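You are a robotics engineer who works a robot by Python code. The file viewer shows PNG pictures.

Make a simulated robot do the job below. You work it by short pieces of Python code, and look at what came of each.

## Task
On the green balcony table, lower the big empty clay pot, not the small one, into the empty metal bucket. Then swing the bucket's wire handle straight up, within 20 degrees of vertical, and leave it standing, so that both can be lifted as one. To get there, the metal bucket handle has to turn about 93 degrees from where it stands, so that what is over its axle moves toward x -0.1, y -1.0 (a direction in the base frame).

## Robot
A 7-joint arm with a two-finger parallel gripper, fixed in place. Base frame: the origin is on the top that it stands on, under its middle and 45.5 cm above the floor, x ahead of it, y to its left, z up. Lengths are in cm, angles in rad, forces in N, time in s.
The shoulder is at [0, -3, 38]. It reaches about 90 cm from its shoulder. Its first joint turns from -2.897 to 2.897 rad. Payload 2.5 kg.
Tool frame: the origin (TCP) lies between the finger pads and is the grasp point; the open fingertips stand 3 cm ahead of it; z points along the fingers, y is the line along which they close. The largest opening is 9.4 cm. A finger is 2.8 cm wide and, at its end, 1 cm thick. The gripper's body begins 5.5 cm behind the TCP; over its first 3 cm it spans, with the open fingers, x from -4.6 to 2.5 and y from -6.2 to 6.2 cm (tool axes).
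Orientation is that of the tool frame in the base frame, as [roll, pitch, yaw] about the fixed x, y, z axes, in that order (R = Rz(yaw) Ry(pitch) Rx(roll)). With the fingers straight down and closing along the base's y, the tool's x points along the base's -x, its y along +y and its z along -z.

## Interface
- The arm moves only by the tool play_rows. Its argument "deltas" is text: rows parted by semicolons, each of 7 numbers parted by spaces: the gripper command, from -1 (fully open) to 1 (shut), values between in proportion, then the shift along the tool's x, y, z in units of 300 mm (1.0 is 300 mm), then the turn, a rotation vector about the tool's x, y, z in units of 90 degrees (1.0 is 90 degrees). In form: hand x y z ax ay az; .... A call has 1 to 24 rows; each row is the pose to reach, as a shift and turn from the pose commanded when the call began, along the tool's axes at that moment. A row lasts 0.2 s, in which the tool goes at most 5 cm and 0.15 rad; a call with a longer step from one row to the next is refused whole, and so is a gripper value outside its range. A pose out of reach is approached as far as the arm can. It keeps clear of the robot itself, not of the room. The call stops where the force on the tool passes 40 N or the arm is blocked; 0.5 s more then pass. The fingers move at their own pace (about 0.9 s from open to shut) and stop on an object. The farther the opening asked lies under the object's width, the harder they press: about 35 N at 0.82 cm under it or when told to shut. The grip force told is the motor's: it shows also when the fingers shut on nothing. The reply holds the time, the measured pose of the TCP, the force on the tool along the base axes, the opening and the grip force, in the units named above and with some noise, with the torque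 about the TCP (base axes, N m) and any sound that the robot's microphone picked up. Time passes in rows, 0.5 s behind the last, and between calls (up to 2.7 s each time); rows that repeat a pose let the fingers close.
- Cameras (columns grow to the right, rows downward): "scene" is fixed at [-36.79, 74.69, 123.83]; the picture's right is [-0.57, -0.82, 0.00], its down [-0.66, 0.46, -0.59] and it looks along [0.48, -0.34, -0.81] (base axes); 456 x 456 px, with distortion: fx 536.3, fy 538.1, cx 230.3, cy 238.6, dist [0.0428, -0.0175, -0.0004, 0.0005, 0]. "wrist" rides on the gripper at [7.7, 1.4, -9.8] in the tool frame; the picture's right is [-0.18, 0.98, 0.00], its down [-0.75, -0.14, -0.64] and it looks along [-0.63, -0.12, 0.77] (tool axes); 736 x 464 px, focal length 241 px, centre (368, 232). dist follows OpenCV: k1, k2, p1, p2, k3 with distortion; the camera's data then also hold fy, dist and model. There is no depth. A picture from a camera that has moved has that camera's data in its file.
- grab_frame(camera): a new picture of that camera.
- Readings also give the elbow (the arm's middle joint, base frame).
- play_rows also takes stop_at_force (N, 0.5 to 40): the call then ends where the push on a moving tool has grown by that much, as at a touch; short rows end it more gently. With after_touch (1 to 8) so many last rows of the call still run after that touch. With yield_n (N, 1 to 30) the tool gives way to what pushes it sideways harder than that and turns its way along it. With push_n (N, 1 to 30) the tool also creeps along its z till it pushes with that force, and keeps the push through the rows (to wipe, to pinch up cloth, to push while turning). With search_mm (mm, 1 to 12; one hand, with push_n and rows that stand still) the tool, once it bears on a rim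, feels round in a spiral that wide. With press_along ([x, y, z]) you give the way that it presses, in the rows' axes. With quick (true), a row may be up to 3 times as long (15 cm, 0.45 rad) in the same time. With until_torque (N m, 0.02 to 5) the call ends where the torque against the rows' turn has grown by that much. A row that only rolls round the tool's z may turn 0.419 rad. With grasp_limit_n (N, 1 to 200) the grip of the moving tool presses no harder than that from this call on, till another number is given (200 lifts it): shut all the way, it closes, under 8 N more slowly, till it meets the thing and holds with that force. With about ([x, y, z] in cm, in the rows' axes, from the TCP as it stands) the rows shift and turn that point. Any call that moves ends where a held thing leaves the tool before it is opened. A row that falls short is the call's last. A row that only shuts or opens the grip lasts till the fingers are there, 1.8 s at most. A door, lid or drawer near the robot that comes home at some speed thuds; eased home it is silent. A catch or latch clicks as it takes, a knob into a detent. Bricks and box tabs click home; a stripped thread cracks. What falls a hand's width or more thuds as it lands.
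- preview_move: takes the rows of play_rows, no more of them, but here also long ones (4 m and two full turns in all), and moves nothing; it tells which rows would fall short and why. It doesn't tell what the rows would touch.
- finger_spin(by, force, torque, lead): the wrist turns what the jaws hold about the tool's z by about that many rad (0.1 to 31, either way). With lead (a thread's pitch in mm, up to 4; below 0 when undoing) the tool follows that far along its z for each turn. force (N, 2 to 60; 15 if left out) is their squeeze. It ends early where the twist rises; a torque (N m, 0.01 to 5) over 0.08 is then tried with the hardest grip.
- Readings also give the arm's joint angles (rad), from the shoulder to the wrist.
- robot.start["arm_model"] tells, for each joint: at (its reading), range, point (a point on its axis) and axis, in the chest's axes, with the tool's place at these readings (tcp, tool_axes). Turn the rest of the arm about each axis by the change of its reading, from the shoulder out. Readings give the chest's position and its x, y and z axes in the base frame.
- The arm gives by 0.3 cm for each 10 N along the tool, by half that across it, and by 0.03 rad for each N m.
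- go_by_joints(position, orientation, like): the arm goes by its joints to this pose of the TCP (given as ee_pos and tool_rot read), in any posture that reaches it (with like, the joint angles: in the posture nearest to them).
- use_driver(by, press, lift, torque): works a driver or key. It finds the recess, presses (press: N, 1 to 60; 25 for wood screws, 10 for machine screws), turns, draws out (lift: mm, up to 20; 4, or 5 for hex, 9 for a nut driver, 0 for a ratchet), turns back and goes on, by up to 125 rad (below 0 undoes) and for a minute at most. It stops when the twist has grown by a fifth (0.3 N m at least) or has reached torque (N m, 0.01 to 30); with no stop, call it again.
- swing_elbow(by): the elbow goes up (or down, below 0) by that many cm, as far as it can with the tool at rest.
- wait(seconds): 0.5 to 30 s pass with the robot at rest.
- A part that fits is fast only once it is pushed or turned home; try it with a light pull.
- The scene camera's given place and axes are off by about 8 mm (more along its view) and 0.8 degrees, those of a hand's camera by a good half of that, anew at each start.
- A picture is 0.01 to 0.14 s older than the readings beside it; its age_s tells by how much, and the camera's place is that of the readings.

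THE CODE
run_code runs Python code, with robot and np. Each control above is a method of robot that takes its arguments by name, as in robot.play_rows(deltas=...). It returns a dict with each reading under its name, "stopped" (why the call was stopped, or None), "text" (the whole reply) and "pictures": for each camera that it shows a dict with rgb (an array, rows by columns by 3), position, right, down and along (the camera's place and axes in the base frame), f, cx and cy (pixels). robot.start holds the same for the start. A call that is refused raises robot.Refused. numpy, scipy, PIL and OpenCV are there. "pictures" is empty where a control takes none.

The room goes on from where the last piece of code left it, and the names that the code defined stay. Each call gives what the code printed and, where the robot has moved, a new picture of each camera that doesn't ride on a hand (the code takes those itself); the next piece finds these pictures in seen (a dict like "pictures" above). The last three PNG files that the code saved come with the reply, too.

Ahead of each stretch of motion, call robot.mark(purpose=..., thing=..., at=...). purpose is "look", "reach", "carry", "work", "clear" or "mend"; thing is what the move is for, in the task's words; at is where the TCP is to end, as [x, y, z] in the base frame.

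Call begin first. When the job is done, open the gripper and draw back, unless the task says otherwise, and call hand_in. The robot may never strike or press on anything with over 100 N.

Request:
begin()

```text
The code runs in /workdir/runs/start0.
time_s: 0.0
ee_pos: [32.77, 15.45, 60.46]
tool_rot: [-3.141, 0.0, -3.141]
force: [0.2, 0.8, 0.0]
torque: [-0.01, 0.03, 0.01]
opening: 9.4
grip_force: 0.1
joint angles: [-0.428, 0.052, 0.093, 1.429, -0.005, 1.66, 0.52]
elbow: [5.13, -0.42, 74.29]
chest position: [-0.11, 0.02, 38.07]
chest axes: [[1.0, 0.0, 0.0], [0.0, 1.0, 0.0], [0.0, 0.0, 1.0]]
at 0 s; pictures: scene
```

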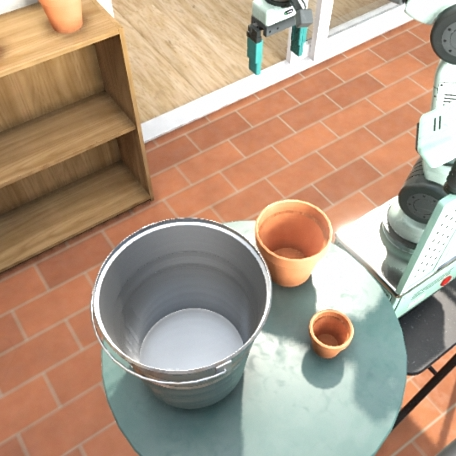

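```python
import numpy as np, cv2
from PIL import Image
print({k:v for k,v in robot.start.items() if k not in('pictures',)})
for k,p in robot.start['pictures'].items():
    print(k,{a:b for a,b in p.items() if a!='rgb'})
s0=robot.grab_frame(camera='scene')
w0=robot.grab_frame(camera='wrist')
print(w0.keys(), w0['text'])
S0=s0['pictures']['scene']; W0=w0['pictures']['wrist']
print({a:b for a,b in W0.items() if a!='rgb'})
Image.fromarray(S0['rgb']).resize((1368,1368),Image.LANCZOS).save('s0.png')
Image.fromarray(W0['rgb']).resize((1472,928),Image.LANCZOS).save('w0.png')
```

```text
{'stopped': None, 'text': 'time_s: 0.0\nee_pos: [32.77, 15.45, 60.46]\ntool_rot: [-3.141, 0.0, -3.141]\nforce: [0.2, 0.8, 0.0]\ntorque: [-0.01, 0.03, 0.01]\nopening: 9.4\ngrip_force: 0.1\njoint angles: [-0.428, 0.052, 0.093, 1.429, -0.005, 1.66, 0.52]\nelbow: [5.13, -0.42, 74.29]\nchest position: [-0.11, 0.02, 38.07]\nchest axes: [[1.0, 0.0, 0.0], [0.0, 1.0, 0.0], [0.0, 0.0, 1.0]]', 'time_s': 0.0, 'ee_pos': [32.77, 15.45, 60.46], 'tool_rot': [-3.141, 0.0, -3.141], 'force': [0.2, 0.8, 0.0], 'torque': [-0.01, 0.03, 0.01], 'opening': 9.4, 'grip_force': 0.1, 'joint angles': [-0.428, 0.052, 0.093, 1.429, -0.005, 1.66, 0.52], 'elbow': [5.13, -0.42, 74.29], 'chest position': [-0.11, 0.02, 38.07], 'chest axes': [[1.0, 0.0, 0.0], [0.0, 1.0, 0.0], [0.0, 0.0, 1.0]], 'arm_model': {'at': [-0.42848, 0.05323, 0.0918, 1.42942, -0.00489, 1.65928, 0.51958], 'range': [[-2.86234, 2.86234], [-1.46608, 2.05949], [-2.56563, 2.56563], [0.03491, 2.56563], [-2.86234, 2.86234], [-2.00713, 2.00713], [-3.00197, 3.00197]], 'point': [[0.0, -3.0, -11.0], [0.0, -3.0, 0.0], [0.53, -2.76, 10.96], [5.0, -0.34, 36.32], [13.69, 4.61, 40.95], [32.76, 15.52, 42.9], [32.76, 15.52, 35.9]], 'axis': [[0.0, 0.0, -1.0], [-0.4154, 0.9096, 0.0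], [0.0483, 0.0221, 0.9986], [-0.4969, 0.8678, 0.0049], [0.8646, 0.4946, 0.0884], [-0.4966, 0.868, -0.0001], [0.0001, 0.0, -1.0]], 'slides': [False, False, False, False, False, False, False], 'tcp': [32.76, 15.52, 22.4], 'tool_axes': [[-1.0, 0.0, -0.0001], [0.0, 1.0, 0.0], [0.0001, 0.0, -1.0]]}}
scene {'position': array([-36.79,  74.69, 123.83]), 'right': array([-0.5693, -0.8222,  0.    ]), 'down': array([-0.6643,  0.46  , -0.5891]), 'along': array([ 0.4843, -0.3354, -0.8081]), 'f': 536.3, 'cx': 230.3, 'cy': 238.6, 'fy': 538.1, 'dist': array([ 0.0428, -0.0175, -0.0004,  0.0005,  0.    ]), 'model': 'radial', 'age_s': 0.032}
wrist {'position': array([25.01, 16.9 , 70.02]), 'right': array([0.1834, 0.983 , 0.0018]), 'down': array([ 0.7539, -0.1418,  0.6415]), 'along': array([ 0.6309, -0.1163, -0.7671]), 'f': 241.2, 'cx': 368.0, 'cy': 232.0, 'age_s': 0.053}
dict_keys(['stopped', 'text', 'taken', 'pictures']) taken
{'position': array([25.01, 16.9 , 70.02]), 'right': array([0.1834, 0.983 , 0.0018]), 'down': array([ 0.7539, -0.1418,  0.6415]), 'along': array([ 0.6309, -0.1163, -0.7671]), 'f': 241.2, 'cx': 368.0, 'cy': 232.0, 'age_s': 0.053}
at 0 s; pictures: s0.png, w0.png
```

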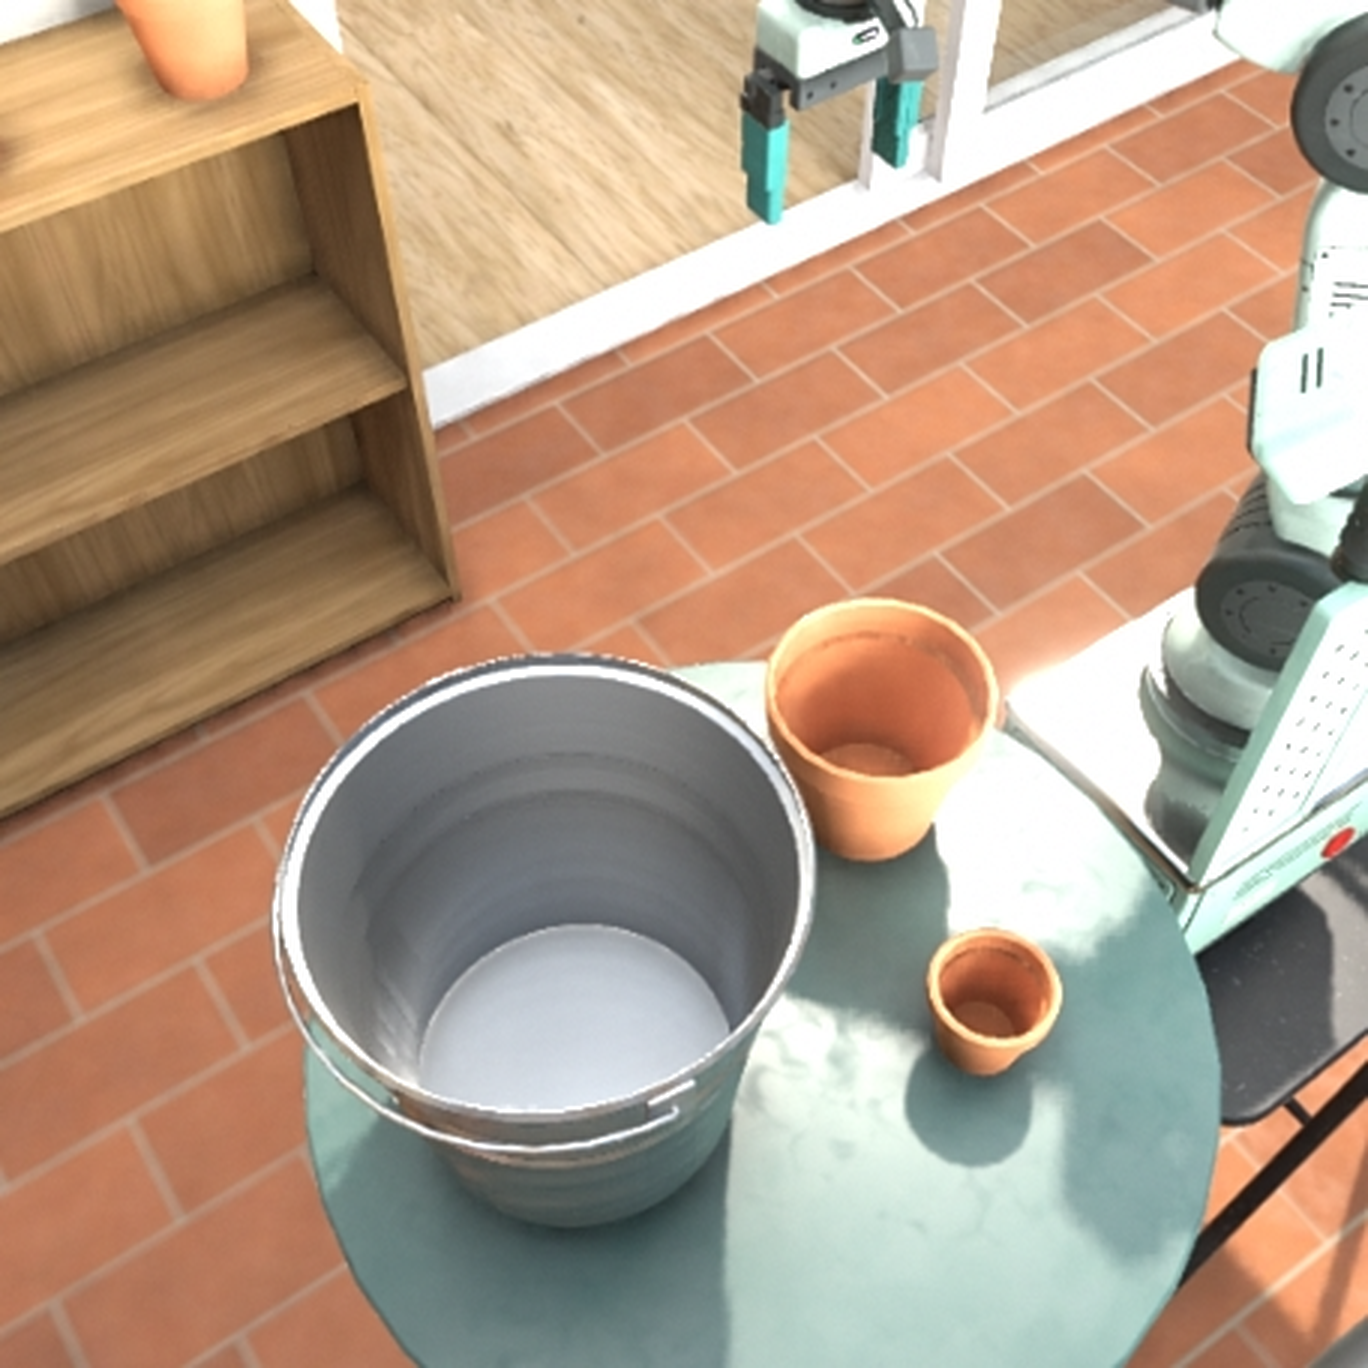

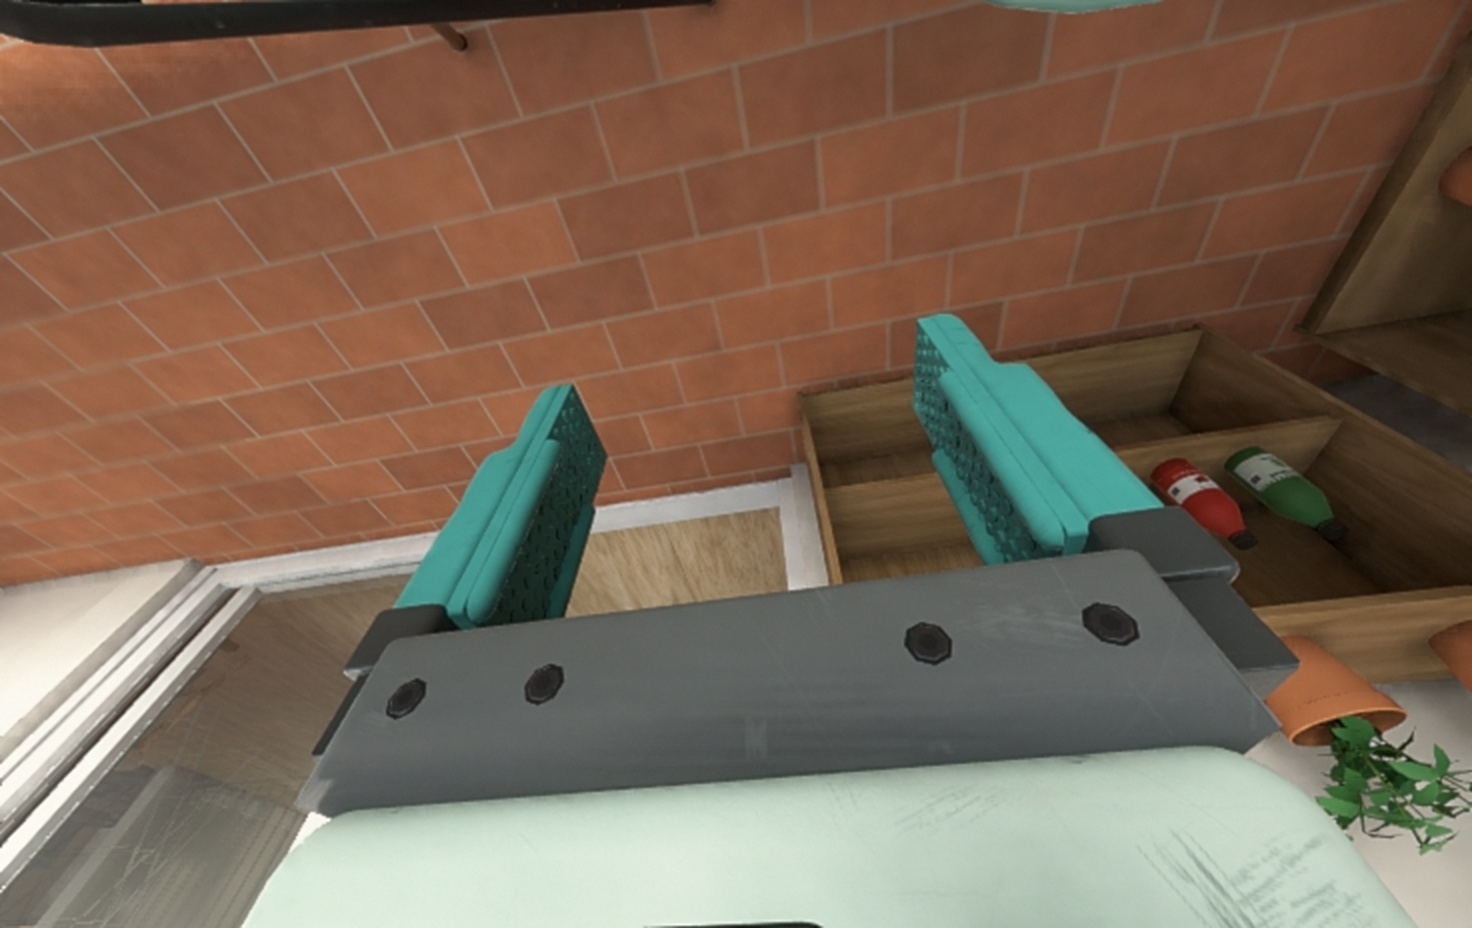

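```python
def avg(cam,n=8):
    ps=[robot.grab_frame(camera=cam)['pictures'][cam] for _ in range(n)]
    P=dict(ps[-1]); P['rgb']=np.mean([p['rgb'].astype(float) for p in ps],0).round().astype(np.uint8)
    for k in ('position','right','down','along'):
        P[k]=np.mean([p[k] for p in ps],0)
    return P
def Kd(P):
    K=np.array([[P['f'],0,P['cx']],[0,P.get('fy',P['f']),P['cy']],[0,0,1.]])
    return K,np.array(P.get('dist',np.zeros(5)),float)
def Rc(P):
    R=np.array([P['right'],P['down'],P['along']],float)
    u,s,vt=np.linalg.svd(R); return u@vt
def proj(P,X):
    X=np.atleast_2d(np.array(X,float)); K,d=Kd(P)
    Xc=(X-P['position'])@Rc(P).T
    return cv2.projectPoints(Xc,np.zeros(3),np.zeros(3),K,d)[0][:,0,:]
def ray(P,uv):
    uv=np.atleast_2d(np.array(uv,float)); K,d=Kd(P)
    n=cv2.undistortPoints(uv[:,None,:],K,d)[:,0,:]
    r=np.c_[n,np.ones(len(n))]@Rc(P)
    return r/np.linalg.norm(r,axis=1)[:,None]
def onz(P,uv,z):
    r=ray(P,uv); t=(z-P['position'][2])/r[:,2]
    return P['position']+r*t[:,None]
from PIL import ImageDraw
def crop(P,box,sc,name,grid=10,curves=(),pts=()):
    x0,y0,x1,y1=box
    im=Image.fromarray(P['rgb']).crop(box).resize(((x1-x0)*sc,(y1-y0)*sc),Image.BICUBIC)
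    d=ImageDraw.Draw(im)
    f=lambda u,v:((u-x0+.5)*sc,(v-y0+.5)*sc)
    if grid:
        for u in range((x0//grid+1)*grid,x1,grid):
            d.line([f(u,y0-.5),(f(u,y0)[0],8)],fill=(255,255,0)); d.text((f(u,y0)[0]-8,10),str(u),fill=(0,0,255))
        for v in range((y0//grid+1)*grid,y1,grid):
            d.line([f(x0-.5,v),(8,f(x0,v)[1])],fill=(255,255,0)); d.text((10,f(x0,v)[1]-5),str(v),fill=(0,0,255))
        for u in range((x0//grid+1)*grid,x1,grid):
            for v in range((y0//grid+1)*grid,y1,grid):
                a,b=f(u,v); d.ellipse([a-1,b-1,a+1,b+1],fill=(0,255,255))
    for X,c in curves:
        for u,v in proj(P,X):
            a,b=f(u,v); d.ellipse([a-1,b-1,a+1,b+1],fill=c)
    for uv,c in pts:
        for u,v in uv:
            a,b=f(u,v); d.ellipse([a-2,b-2,a+2,b+2],fill=c)
    im.save(name)
S0=avg('scene',12); W0=avg('wrist',6)
crop(S0,(80,205,290,420),6,'a.png')
crop(S0,(245,190,365,370),7,'b.png')
crop(W0,(470,0,610,30),9,'c.png')
```

```text
at 0 s; pictures: a.png, b.png, c.png
```

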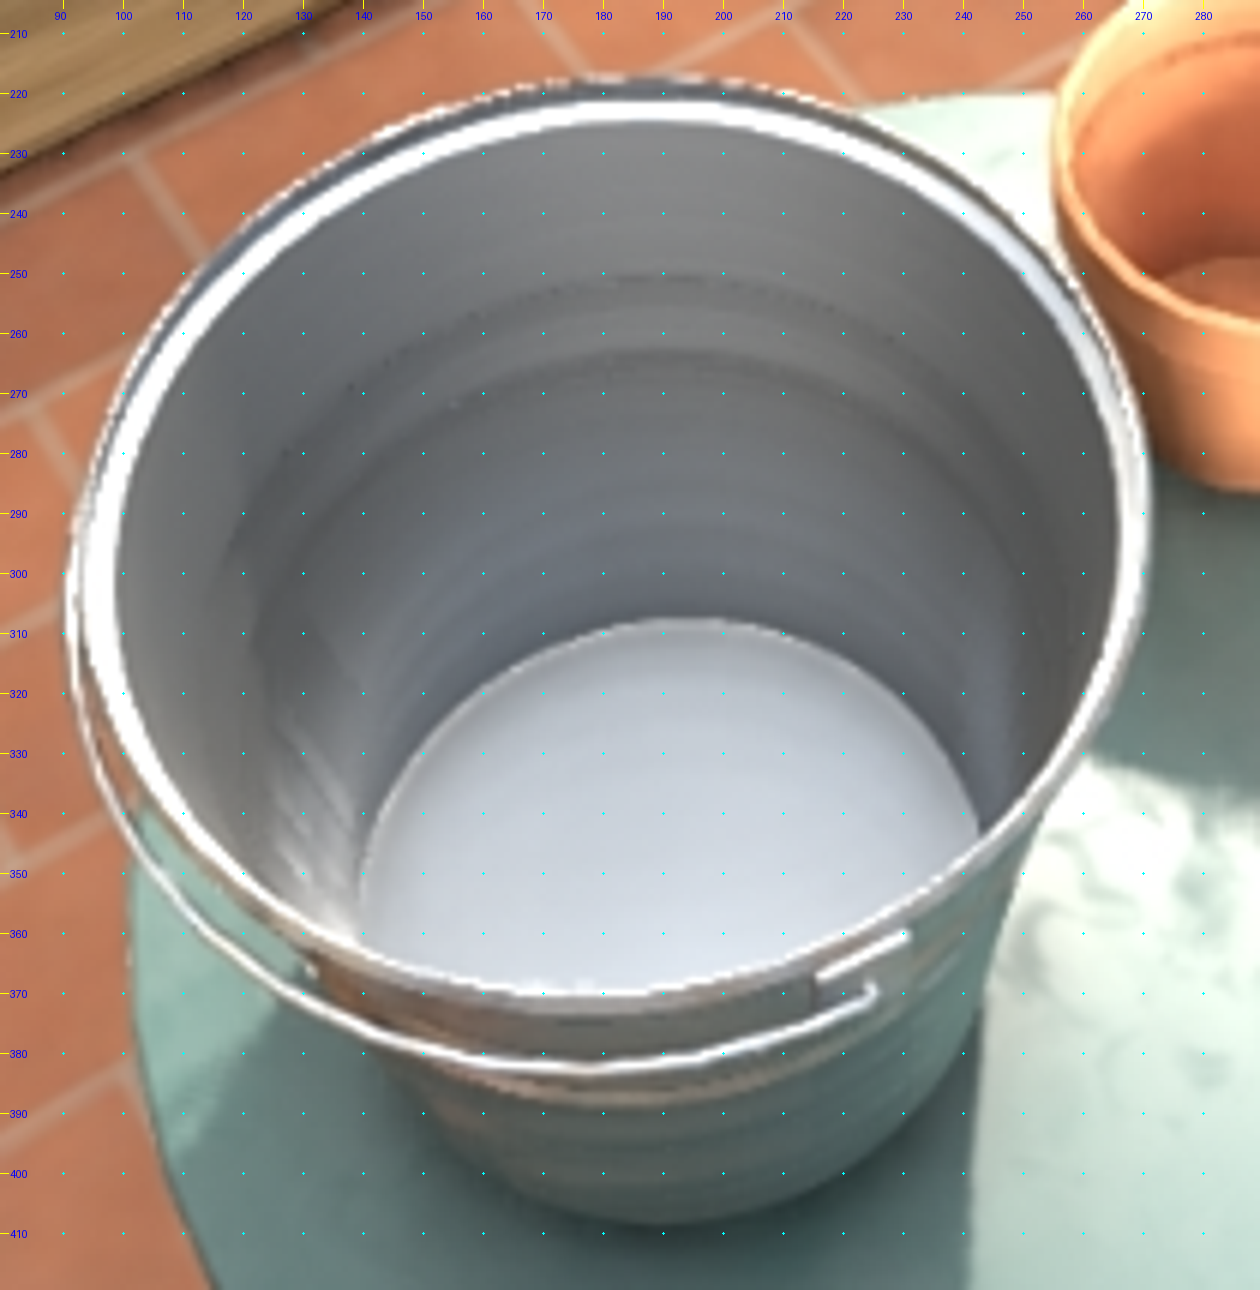

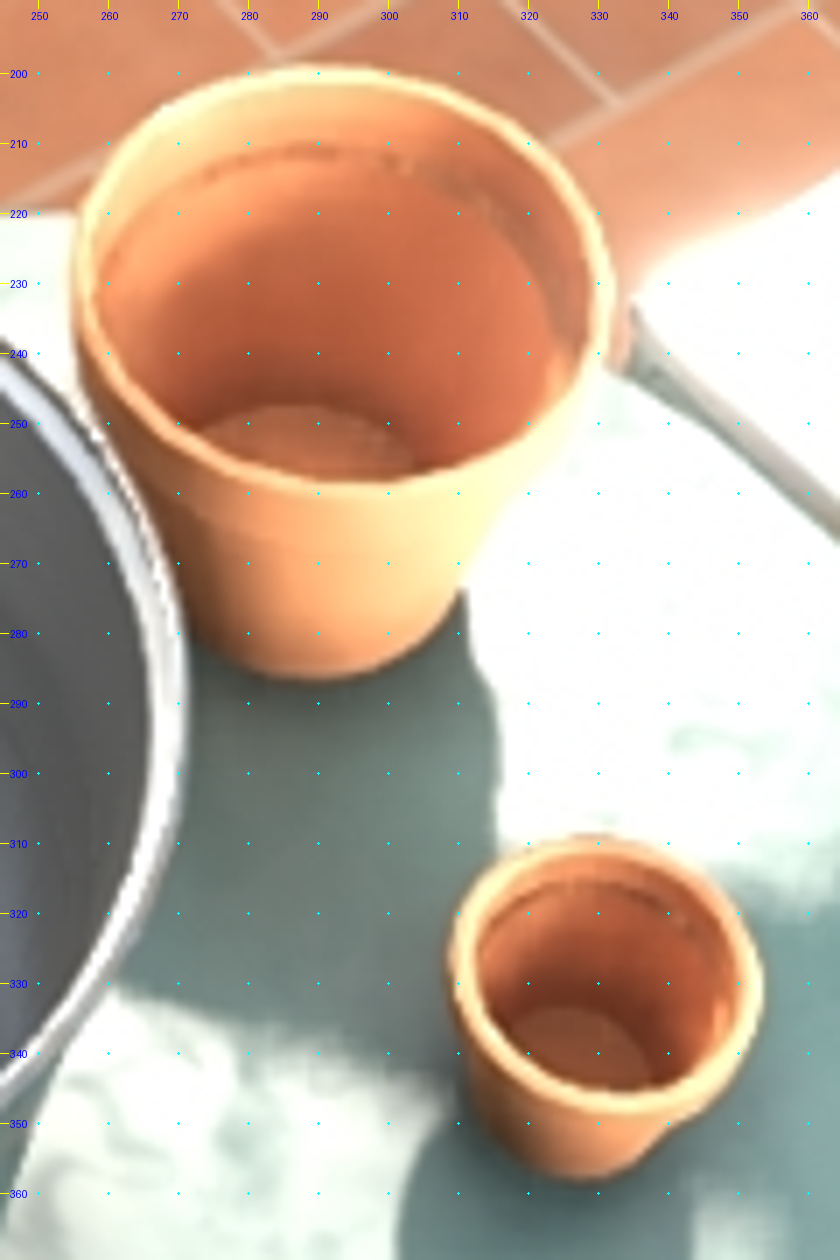

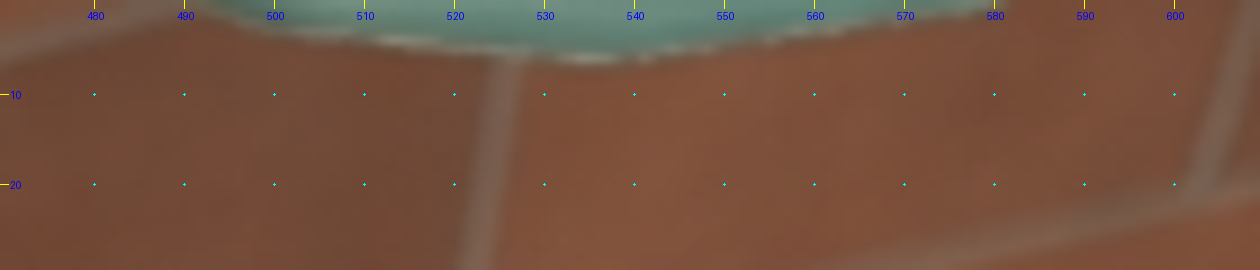

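```python
from scipy.optimize import least_squares
def fitc(X):
    A=np.c_[2*X[:,0],2*X[:,1],np.ones(len(X))]; s=np.linalg.lstsq(A,(X[:,:2]**2).sum(1),rcond=None)[0]
    r=np.sqrt(s[2]+s[0]**2+s[1]**2); return np.round([s[0],s[1],r,np.std(np.hypot(X[:,0]-s[0],X[:,1]-s[1]))],2)
def un(p,box,sc): return np.array(p,float)/sc-.5+np.array(box[:2])
tab=un([(680,666),(760,661),(1010,732),(1090,795),(1150,870),(1195,960),(1220,1080),(1212,1190),(1180,1290),(1130,1365),(410,1365),(350,1270),(315,1180),(303,1090)],(0,0),3)
tabw=np.array([(493,0),(500,3),(512,4.6),(524,5.8),(535,6.7),(550,5.2),(565,3.2),(580,1)])
for z in (0,10,15,20,25,27,30,35):
    c=fitc(onz(S0,tab,z)); Xw=onz(W0,tabw,z)
    print(z,c,np.round(np.hypot(Xw[:,0]-c[0],Xw[:,1]-c[1])-c[2],1))
A=(80,205);B=(245,190)
brim_in=un([(115,570),(135,440),(200,320),(300,230),(420,162),(540,128),(660,121),(790,140),(900,185),(1000,262),(1080,380),(1118,520),(1100,660),(1040,765),(960,855),(850,928),(720,975),(590,987),(460,970),(340,925),(230,850),(150,720)],A,6)
bbot_in=un([(360,900),(385,790),(450,705),(550,643),(680,618),(800,640),(900,705),(960,785),(978,830)],A,6)
bbot_out=un([(500,1170),(580,1212),(670,1226),(760,1213),(850,1172),(920,1110)],A,6)
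prim_out=un([(72,270),(90,195),(150,118),(230,77),(320,65),(420,80),(520,128),(590,205),(615,290),(600,370),(540,440),(460,482),(370,495),(270,484),(170,437),(100,365)],B,7)
pbot_out=un([(200,645),(250,672),(310,681),(370,671),(420,645),(455,608)],B,7)
pbot_in=un([(195,428),(240,410),(290,404),(340,411),(390,433),(415,460)],B,7)
srim=un([(448,960),(470,890),(520,848),(590,833),(670,855),(740,915),(764,990),(740,1060),(690,1103),(620,1113),(540,1092),(475,1035)],B,7)
for nm,p,zs in (('brim',brim_in,(40,45,50,55)),('bbin',bbot_in,(20,25,30)),('bbout',bbot_out,(20,25,30)),('prim',prim_out,(30,35,40,45)),('pbo',pbot_out,(20,25,30)),('pbi',pbot_in,(20,25,30)),('srim',srim,(30,35))):
    for z in zs: print(nm,z,fitc(onz(S0,p,z)))
```

```text
0 [ 8.68 36.34 37.89  0.15] [-19.9 -18.6 -16.7 -14.7 -12.8 -10.5  -8.1  -5.6]
10 [ 5.01 39.44 34.83  0.14] [-14.8 -14.1 -13.2 -12.1 -11.   -9.8  -8.4  -6.8]
15 [ 3.17 40.99 33.3   0.13] [-11.2 -10.8 -10.3  -9.7  -9.   -8.2  -7.3  -6.3]
20 [ 1.33 42.54 31.77  0.12] [-7.2 -6.9 -6.8 -6.5 -6.1 -5.8 -5.4 -4.8]
25 [-0.5  44.08 30.24  0.12] [-2.8 -2.7 -2.8 -2.7 -2.6 -2.7 -2.6 -2.4]
27 [-1.24 44.7  29.62  0.11] [-1.  -0.9 -1.  -1.1 -1.1 -1.2 -1.2 -1.2]
30 [-2.34 45.63 28.71  0.11] [1.8 1.8 1.6 1.5 1.4 1.1 0.9 0.8]
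35 [-4.17 47.18 27.18  0.11] [6.5 6.5 6.2 6.  5.8 5.4 5.1 4.8]
brim 40 [ 8.94 53.53 14.96  0.1 ]
brim 45 [ 6.21 54.79 14.07  0.09]
brim 50 [ 3.48 56.05 13.18  0.09]
brim 55 [ 0.75 57.32 12.29  0.08]
bbin 20 [ 5.9  54.98 10.83  0.1 ]
bbin 25 [ 3.84 55.93 10.31  0.09]
bbin 30 [ 1.79 56.88  9.79  0.09]
bbout 20 [4.560e+00 5.513e+01 1.018e+01 2.000e-02]
bbout 25 [2.570e+00 5.607e+01 9.690e+00 2.000e-02]
bbout 30 [5.800e-01 5.701e+01 9.200e+00 2.000e-02]
prim 30 [13.85 22.78  8.46  0.04]
prim 35 [11.15 25.55  8.    0.04]
prim 40 [ 8.46 28.31  7.55  0.04]
prim 45 [ 5.76 31.08  7.1   0.04]
pbo 20 [11.49 25.17  5.53  0.03]
pbo 25 [ 9.17 27.56  5.27  0.03]
pbo 30 [ 6.84 29.94  5.    0.03]
pbi 20 [11.84 25.17  5.05  0.05]
pbi 25 [ 9.5  27.56  4.81  0.05]
pbi 30 [ 7.16 29.94  4.56  0.05]
srim 30 [-9.09 31.91  4.26  0.04]
srim 35 [-10.56  34.19   4.03   0.04]
at 0 s; pictures: none, as the robot has not moved
```

```python
hd=un([(872,997),(820,1018),(760,1040),(680,1061),(590,1070),(500,1065),(420,1048),(350,1023),(280,988),(220,945),(170,893),(125,825),(95,755),(76,680),(70,600),(76,530)],A,6)
for z in (49,50,51):
    X=onz(S0,hd,z); print(z,fitc(X)); print(np.round(np.c_[X[:,:2],np.hypot(X[:,0]-2.2,X[:,1]-56.6),np.degrees(np.arctan2(X[:,1]-56.6,X[:,0]-2.2))],1))
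brim_out=un([(660,72),(780,88),(900,135),(1010,215),(1100,335),(1152,490),(1135,640),(1070,775),(980,865),(850,950),(720,1000),(590,1017),(460,997),(340,952),(220,875),(130,770),(200,270),(330,163),(480,95)],A,6)
print(fitc(onz(S0,brim_out,52.2)),fitc(onz(S0,brim_in,52.2)))
crop(S0,(195,340,255,390),20,'a.png',grid=5)
crop(S0,(235,0,325,85),14,'b.png',grid=10)
crop(S0,(85,210,185,330),11,'c.png',grid=10)
```

```text
49 [3.190e+00 5.650e+01 1.428e+01 5.000e-02]
[[-11.1  57.8  13.3 174.6]
 [-10.8  59.2  13.2 168.7]
 [-10.4  60.7  13.3 162.1]
 [ -9.8  62.5  13.4 153.5]
 [ -8.7  64.4  13.4 144.3]
 [ -7.4  66.2  13.5 135. ]
 [ -5.9  67.5  13.6 126.6]
 [ -4.4  68.6  13.7 118.8]
 [ -2.6  69.6  13.8 110.4]
 [ -0.8  70.3  14.  102.4]
 [  1.1  70.6  14.1  94.4]
 [  3.4  70.7  14.2  85.2]
 [  5.6  70.5  14.3  76.3]
 [  7.8  69.9  14.5  67.3]
 [ 10.   69.   14.7  57.8]
 [ 11.9  68.   14.9  49.7]]
50 [2.650e+00 5.674e+01 1.408e+01 5.000e-02]
[[-11.4  58.1  13.7 173.8]
 [-11.1  59.4  13.6 168.2]
 [-10.8  60.9  13.7 161.8]
 [-10.1  62.7  13.7 153.6]
 [ -9.1  64.6  13.8 144.7]
 [ -7.8  66.3  13.9 135.9]
 [ -6.3  67.6  13.9 127.7]
 [ -4.8  68.7  14.  120.2]
 [ -3.1  69.6  14.1 112.1]
 [ -1.3  70.3  14.2 104.3]
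 [  0.6  70.7  14.2  96.5]
 [  2.9  70.8  14.2  87.3]
 [  5.   70.5  14.2  78.6]
 [  7.2  70.   14.3  69.6]
 [  9.4  69.1  14.4  60.1]
 [ 11.2  68.1  14.6  51.8]]
51 [2.120e+00 5.699e+01 1.389e+01 4.000e-02]
[[-1.170e+01  5.830e+01  1.410e+01  1.731e+02]
 [-1.150e+01  5.960e+01  1.400e+01  1.676e+02]
 [-1.110e+01  6.110e+01  1.400e+01  1.615e+02]
 [-1.050e+01  6.290e+01  1.410e+01  1.537e+02]
 [-9.500e+00  6.470e+01  1.420e+01  1.452e+02]
 [-8.200e+00  6.640e+01  1.420e+01  1.366e+02]
 [-6.700e+00  6.770e+01  1.430e+01  1.288e+02]
 [-5.300e+00  6.880e+01  1.430e+01  1.215e+02]
 [-3.500e+00  6.970e+01  1.430e+01  1.137e+02]
 [-1.800e+00  7.040e+01  1.430e+01  1.061e+02]
 [ 1.000e-01  7.070e+01  1.430e+01  9.840e+01]
 [ 2.300e+00  7.080e+01  1.420e+01  8.950e+01]
 [ 4.400e+00  7.060e+01  1.420e+01  8.090e+01]
 [ 6.600e+00  7.010e+01  1.420e+01  7.190e+01]
 [ 8.800e+00  6.920e+01  1.420e+01  6.250e+01]
 [ 1.060e+01  6.810e+01  1.420e+01  5.410e+01]]
[ 2.71 56.35 13.8   0.1 ] [ 2.28 56.61 12.79  0.09]
at 0 s; pictures: a.png, b.png, c.png
```

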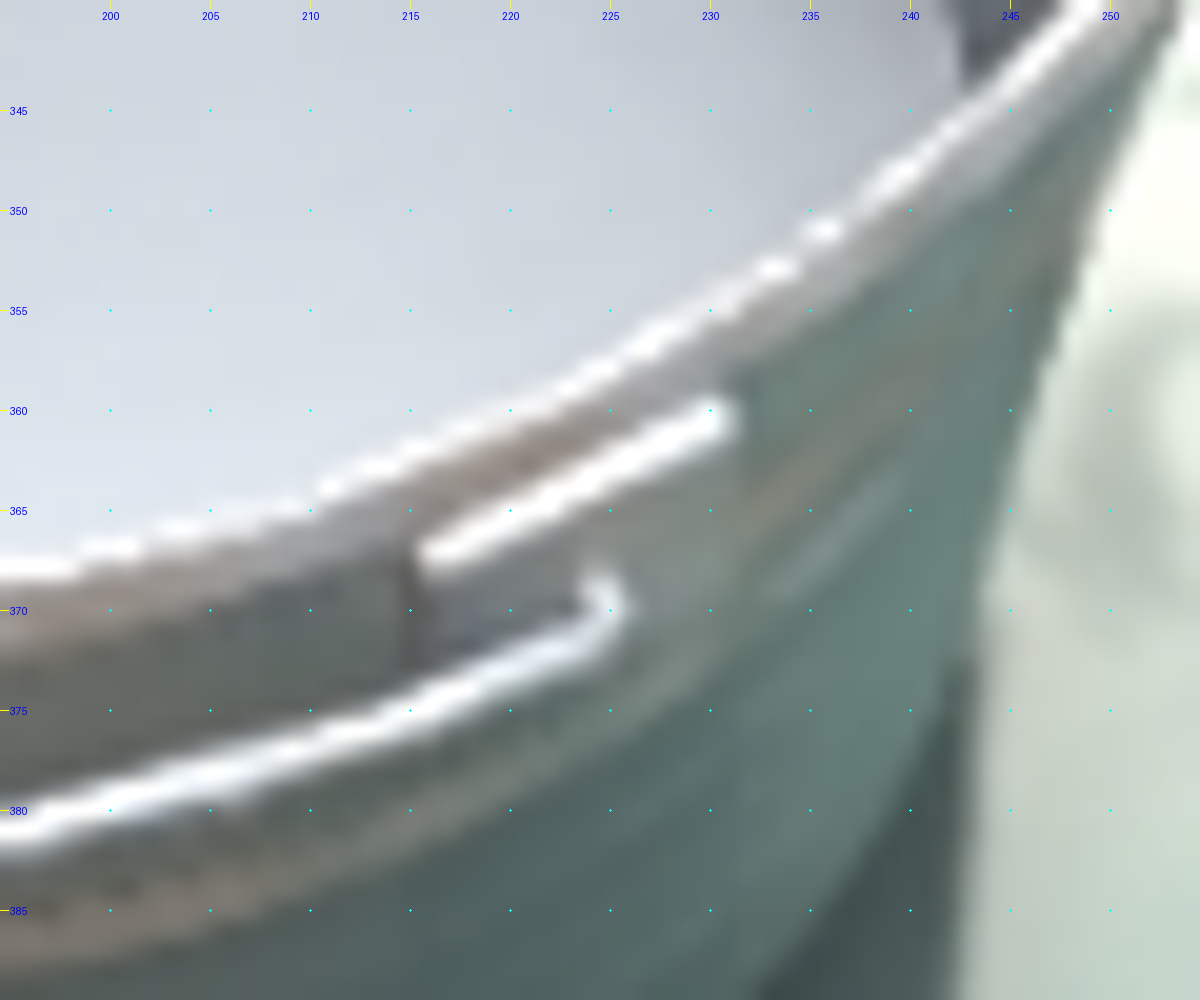

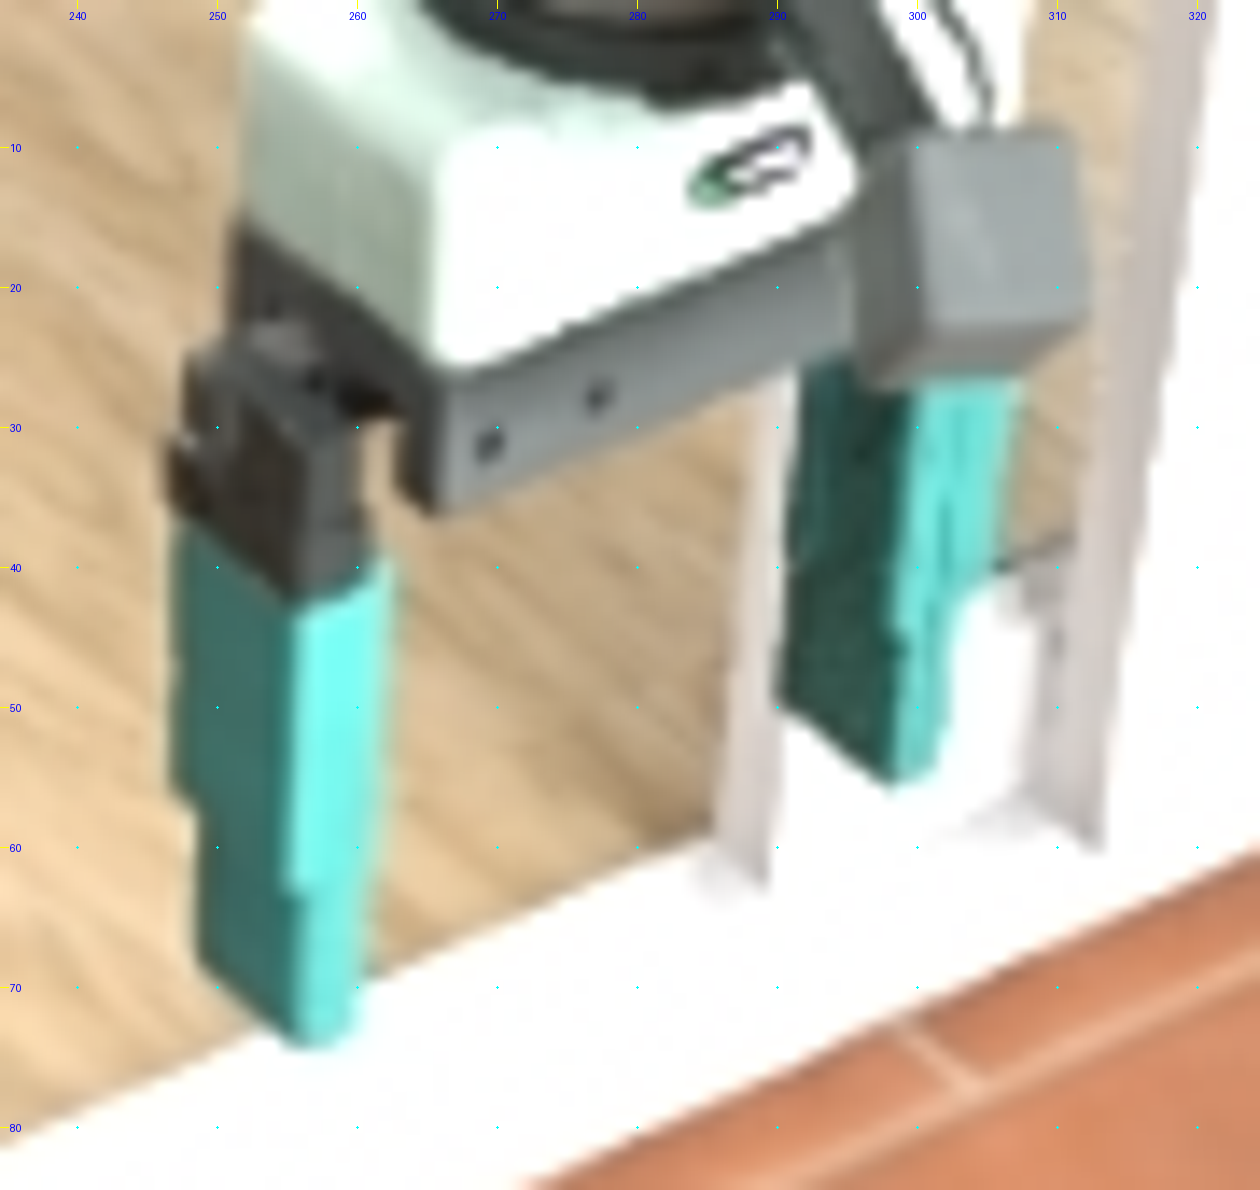

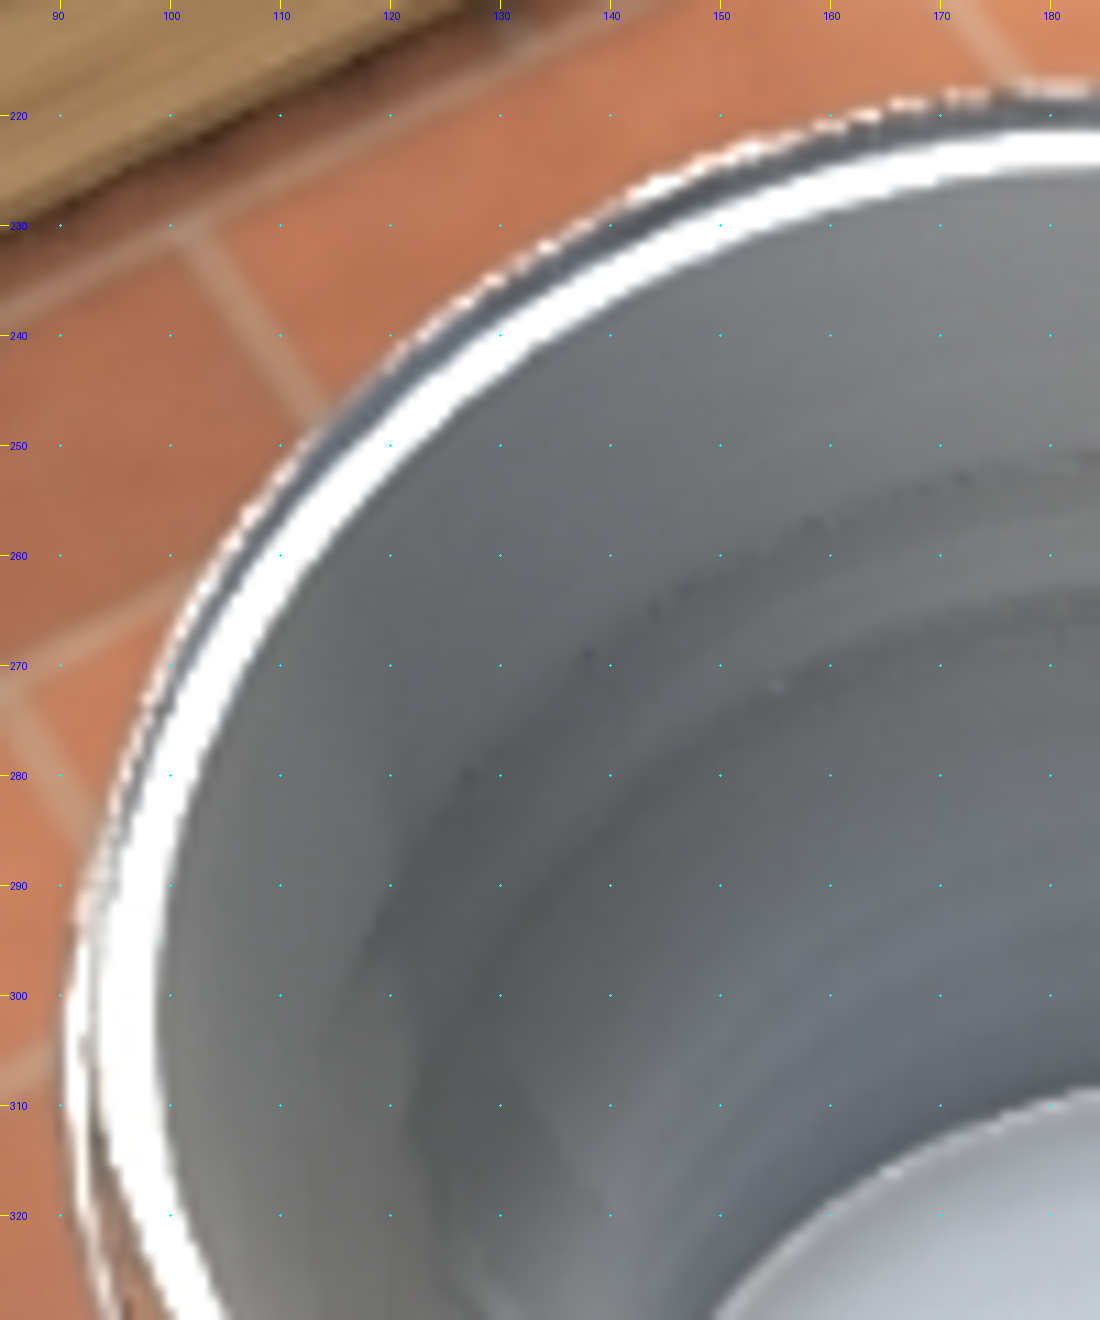

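```python
np.set_printoptions(suppress=True,precision=3,linewidth=160)
from scipy.spatial.transform import Rotation as Ro, Slerp
from scipy.interpolate import CubicSpline, PchipInterpolator
AM=robot.start['arm_model']; CH=np.array([0,0,38.])
def fk(q,full=False):
    R=np.eye(3); t=np.zeros(3); pts=[]
    for i in range(7):
        a=np.array(AM['axis'][i],float); a/=np.linalg.norm(a); p=np.array(AM['point'][i],float)
        pts.append(R@p+t+CH)
        Ri=Ro.from_rotvec(a*(q[i]-AM['at'][i])).as_matrix()
        t=t+R@(p-Ri@p); R=R@Ri
    P=R@np.array(AM['tcp'])+t+CH; RR=R@np.array(AM['tool_axes']).T
    return (P,RR,np.array(pts)) if full else (P,RR)
def pose(r): return np.array(r['ee_pos'],float),Ro.from_euler('xyz',r['tool_rot']).as_matrix()
CMD=[np.array([32.76,15.5,60.42]),np.diag([-1.,1,-1])]
def g_of(w): return float(np.clip(1-2*w/9.4,-1,1))
def rows(path,base=None):
    p0,R0=base or CMD; out=[]
    for p,R,w in path:
        d=R0.T@(np.array(p)-p0)/30; rv=Ro.from_matrix(R0.T@R).as_rotvec()/(np.pi/2)
        out.append(' '.join('%.5f'%v for v in [g_of(w),*d,*rv]))
    return '; '.join(out)
LOG=[]
def play(path,**k):
    r=robot.play_rows(deltas=rows(path),**k); LOG.append(r)
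    if r['stopped']: CMD[:]=pose(r)
    else: CMD[:]=[np.array(path[-1][0],float),path[-1][1]]
    p,R=pose(r)
    print(r['text']); print('STOP',r['stopped'],'err',p-path[-1][0],np.degrees(Ro.from_matrix(R@path[-1][1].T).as_rotvec()))
    return r
def ease(n): 
    s=np.arange(1,n+1)/n; return .35*s+.65*(3*s**2-2*s**3)
def bez(ps,s):
    ps=[np.array(p,float) for p in ps]
    while len(ps)>1: ps=[a*(1-s)+b*s for a,b in zip(ps,ps[1:])]
    return ps[0]
def sl(R0,R1,s): return Ro.from_rotvec(Ro.from_matrix(R1@R0.T).as_rotvec()*s).as_matrix()@R0
def steps(path,base=None):
    p,R=base or CMD; o=[]
    for a,b,_ in path:
        o.append((np.linalg.norm(a-p),Ro.from_matrix(b@R.T).magnitude())); p,R=a,b
    return np.max(o,0)
Rx=lambda d:Ro.from_euler('x',d,degrees=True).as_matrix()
Ry=lambda d:Ro.from_euler('y',d,degrees=True).as_matrix()
Rz=lambda d:Ro.from_euler('z',d,degrees=True).as_matrix()
RD=np.diag([-1.,1,-1])
tips=np.array([[1.4,4.7,3],[1.4,5.7,3],[-1.4,5.7,3],[1.4,-4.7,3],[-1.4,-4.7,3],[1.4,-5.7,3],[7.7,1.4,-9.8],[2.5,5,-5.5],[2.5,5,-7.5],[-2.5,5,-7.5],[2.5,5,-11]])
print(proj(S0,CMD[0]+tips@RD.T)); print(proj(W0,CMD[0]+tips@RD.T)*2)
Rg=Rx(8)@RD; print(Rg)
pg=np.array([7.7,22.1,40.4]); pre=pg-Rg[:,2]*12
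path=[(bez([CMD[0],[20,21,61],pre-Rg[:,2]*7,pre],s),sl(CMD[1],Rg,s),9.4-4.4*s) for s in ease(11)]
print(pre,steps(path))
print(robot.preview_move(deltas=rows(path+[(pg,Rg,5),([7.5,25,67],Rg,5),([3,46,67],Rg,5),([2.5,52.3,60],Rg,5),([2.5,52.3,41],Rg,5)]))['text'])
```

```text
[[261.113  77.854]
 [256.976  79.735]
 [248.542  72.238]
 [298.814  60.68 ]
 [290.125  53.656]
 [302.704  58.905]
 [302.051  27.453]
 [265.656  42.176]
 [266.275  32.096]
 [249.768  18.744]
 [267.413  13.573]]
[[ 895.228  327.358]
 [ 932.637  320.958]
 [ 925.967  406.04 ]
 [ 573.159  382.461]
 [ 606.314  454.442]
 [ 541.755  387.834]
 [ 698.287 -193.029]
 [1095.039  529.281]
 [1217.713  688.922]
 [1077.067  833.706]
 [1930.189 1616.099]]
[[-1.     0.     0.   ]
 [ 0.     0.99   0.139]
 [ 0.     0.139 -0.99 ]]
[ 7.7   20.43  52.283] [3.883 0.017]
would fall short: row 14 (row 14: the arm would meet the robot's body; short by 5.3 cm and 0.0 rad; another posture of the arm reaches the last pose)
at 0 s; pictures: scene
```

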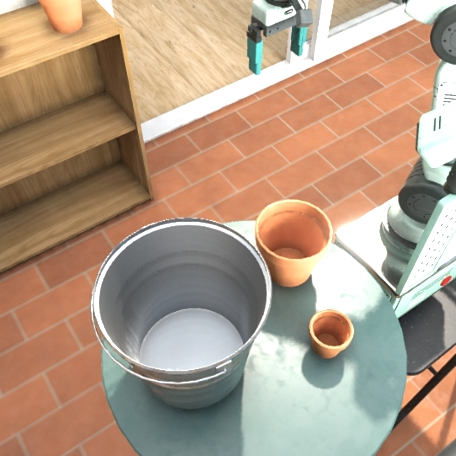

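```python
def pv(path): 
    return robot.preview_move(deltas=rows(path))['text']
base=[path[3],path[6],path[10],(pg,Rg,5)]
for z in (63,65,67):
    pp=base+[(np.array([7.5,23,55]),Rg,1)]+[(np.array([7.5-(y-25)*.2,y,z]),Rg,1) for y in (25,30,35,38,41,44,46,48,50)]
    print(z,pv(pp))
pp=base+[(np.array(p),Rg,1) for p in ([7.5,23,55],[7.5,27,66],[6,34,67],[4.5,41,66],[3.5,46,64],[3,50,60],[2.5,52.3,55],[2.5,52.3,48],[2.5,52.3,41])]
print(pv(pp))
r=robot.preview_move(deltas=rows(pp)); print(r)
```

```text
63 would fall short: row 11 (row 11: the arm would meet the robot's body; short by 2.0 cm and 0.0 rad; another posture of the arm reaches the last pose)
65 would fall short: row 11 (row 11: the arm would meet the robot's body; short by 2.9 cm and 0.0 rad; another posture of the arm reaches the last pose)
67 would fall short: row 10, 14 (row 10: the arm would meet the robot's body; short by 0.6 cm and 0.0 rad; no clear posture reaches the last pose from here; it does with the tool turned by [0.367, 0.367, 0.052] rad about the base axes)
would fall short: row 9 (row 9: the arm would meet the robot's body; short by 5.5 cm and 0.0 rad; another posture of the arm reaches the last pose)
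{'stopped': None, 'text': "would fall short: row 9 (row 9: the arm would meet the robot's body; short by 5.5 cm and 0.0 rad; another posture of the arm reaches the last pose)", 'would fall short': "row 9 (row 9: the arm would meet the robot's body; short by 5.5 cm and 0.0 rad; another posture of the arm reaches the last pose)", 'pictures': {}}
at 0 s; pictures: scene
```

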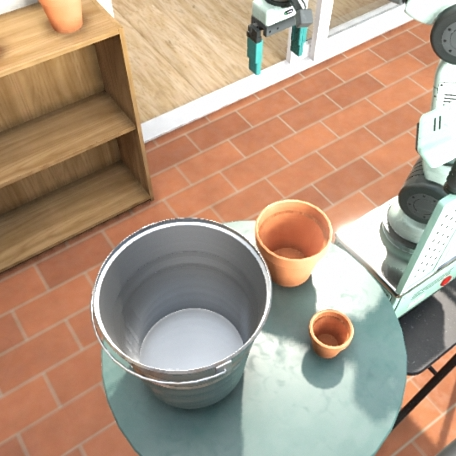

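```python
RNG=np.array(AM['range'])
def ik(p,R,q0,w=np.array([.02,.0,1,.0,.0,.0,.0]),qref=None):
    q0=np.array(q0,float); qr=q0.copy() if qref is None else np.array(qref,float)
    def f(q):
        P,RR=fk(q); return np.r_[P-p,30*Ro.from_matrix(RR@R.T).as_rotvec(),w*(q-qr)]
    s=least_squares(f,np.clip(q0,RNG[:,0]+1e-3,RNG[:,1]-1e-3),bounds=(RNG[:,0],RNG[:,1]))
    return s.x,np.linalg.norm(s.fun[:6])
q=np.array([-1.2,-.3,0,2,0,1.4,1.2])
for p in [pre,pg]+[a[0] for a in pp[4:]]:
    q[2]=0; q,e=ik(p,Rg,q); print(p,q,round(e,2))
qpre,_=ik(pre,Rg,[-1.2,-.3,0,2,0,1.4,1.2])
for s in np.linspace(0,1,6): print(fk(np.array(AM['at'])*(1-s)+qpre*s)[0])
print(pv([(np.array(p),Rg,1) for p in ([25,30,64],[12,40,66],[4.5,41,66],[3.5,46,64],[3,50,60],[2.5,52.3,55],[2.5,52.3,48],[2.5,52.3,41])]))
print(pv([(np.array(p),Rg,1) for p in ([25,30,64],[12,40,66],[6,34,67],[7.5,27,66],[7.5,23,55],pg,[7.5,23,55],[7.5,27,66],[6,34,67],[4.5,41,66],[3.5,46,64],[3,50,60],[2.5,52.3,55],[2.5,52.3,48],[2.5,52.3,41])]))
```

```text
[ 7.7   20.43  52.283] [-1.213 -0.396  0.     2.1    0.051  1.308  1.203] 0.0
[ 7.7 22.1 40.4] [-1.238 -0.27   0.     2.383  0.058  0.897  1.204] 0.0
[ 7.5 23.  55. ] [-1.257 -0.329  0.     1.969  0.044  1.369  1.251] 0.0
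[ 7.5 27.  66. ] [-1.301 -0.165  0.     1.487  0.037  1.686  1.308] 0.0
[ 6 34 67] [-1.397  0.026  0.     1.256  0.024  1.723  1.402] 0.0
[ 4.5 41.  66. ] [-1.462  0.221  0.     1.04   0.015  1.742  1.465] 0.0
[ 3.5 46.  64. ] [-1.495  0.365  0.     0.894  0.011  1.743  1.498] 0.0
[ 3 50 60] [-1.511  0.46   0.     0.876  0.008  1.667  1.512] 0.0
[ 2.5 52.3 55. ] [-1.523  0.493  0.     0.981  0.007  1.528  1.523] 0.0
[ 2.5 52.3 48. ] [-1.523  0.47   0.     1.235  0.007  1.298  1.522] 0.0
[ 2.5 52.3 41. ] [-1.523  0.495 -0.     1.41   0.007  1.097  1.52 ] 0.0
[32.76 15.52 60.4 ]
[27.686 18.661 59.339]
[22.426 20.646 57.994]
[17.213 21.531 56.368]
[12.251 21.416 54.462]
[ 7.7   20.43  52.283]
every row is in reach
every row is in reach
at 0 s; pictures: scene
```

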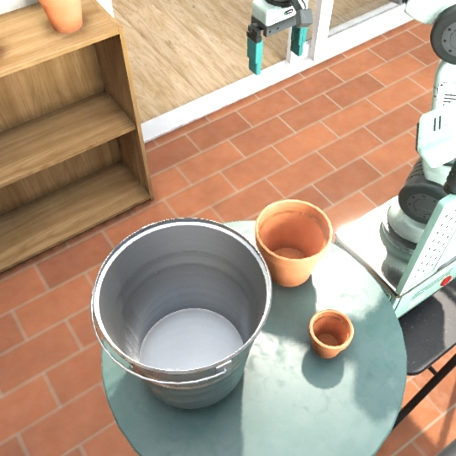

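```python
pre=np.array([7.0,21.0,52.3]); qpre,_=ik(pre,Rg,[-1.2,-.3,0,2,0,1.4,1.2])
robot.mark(purpose='reach',thing='big empty clay pot',at=[7.0,22.6,40.4])
r=robot.go_by_joints(position=pre.tolist(),orientation=Ro.from_matrix(Rg).as_euler('xyz').tolist(),like=qpre.tolist()); print(r['text']); LOG.append(r)
CMD[:]=[pre,Rg]
S1=avg('scene',8); W1=avg('wrist',8); W1['tool']=pose(r); S1['tool']=pose(r); W0['tool']=pose(robot.start); S0['tool']=W0['tool']
crop(W1,(0,0,736,464),2,'w.png',grid=50)
crop(S1,(0,0,456,456),3,'s.png',grid=50)
```

```text
time_s: 2.0
ee_pos: [7.04, 21.0, 52.19]
tool_rot: [3.002, 0.002, -3.141]
force: [-0.4, 0.3, 0.5]
torque: [0.02, 0.0, 0.02]
opening: 9.4
grip_force: 0.2
joint angles: [-1.189, -0.389, 0.044, 2.094, 0.061, 1.304, 1.216]
elbow: [-3.91, -12.42, 73.33]
chest position: [-0.11, 0.02, 38.07]
chest axes: [[1.0, 0.0, 0.0], [0.0, 1.0, 0.0], [0.0, 0.0, 1.0]]
at 2 s; pictures: scene, w.png, s.png
```

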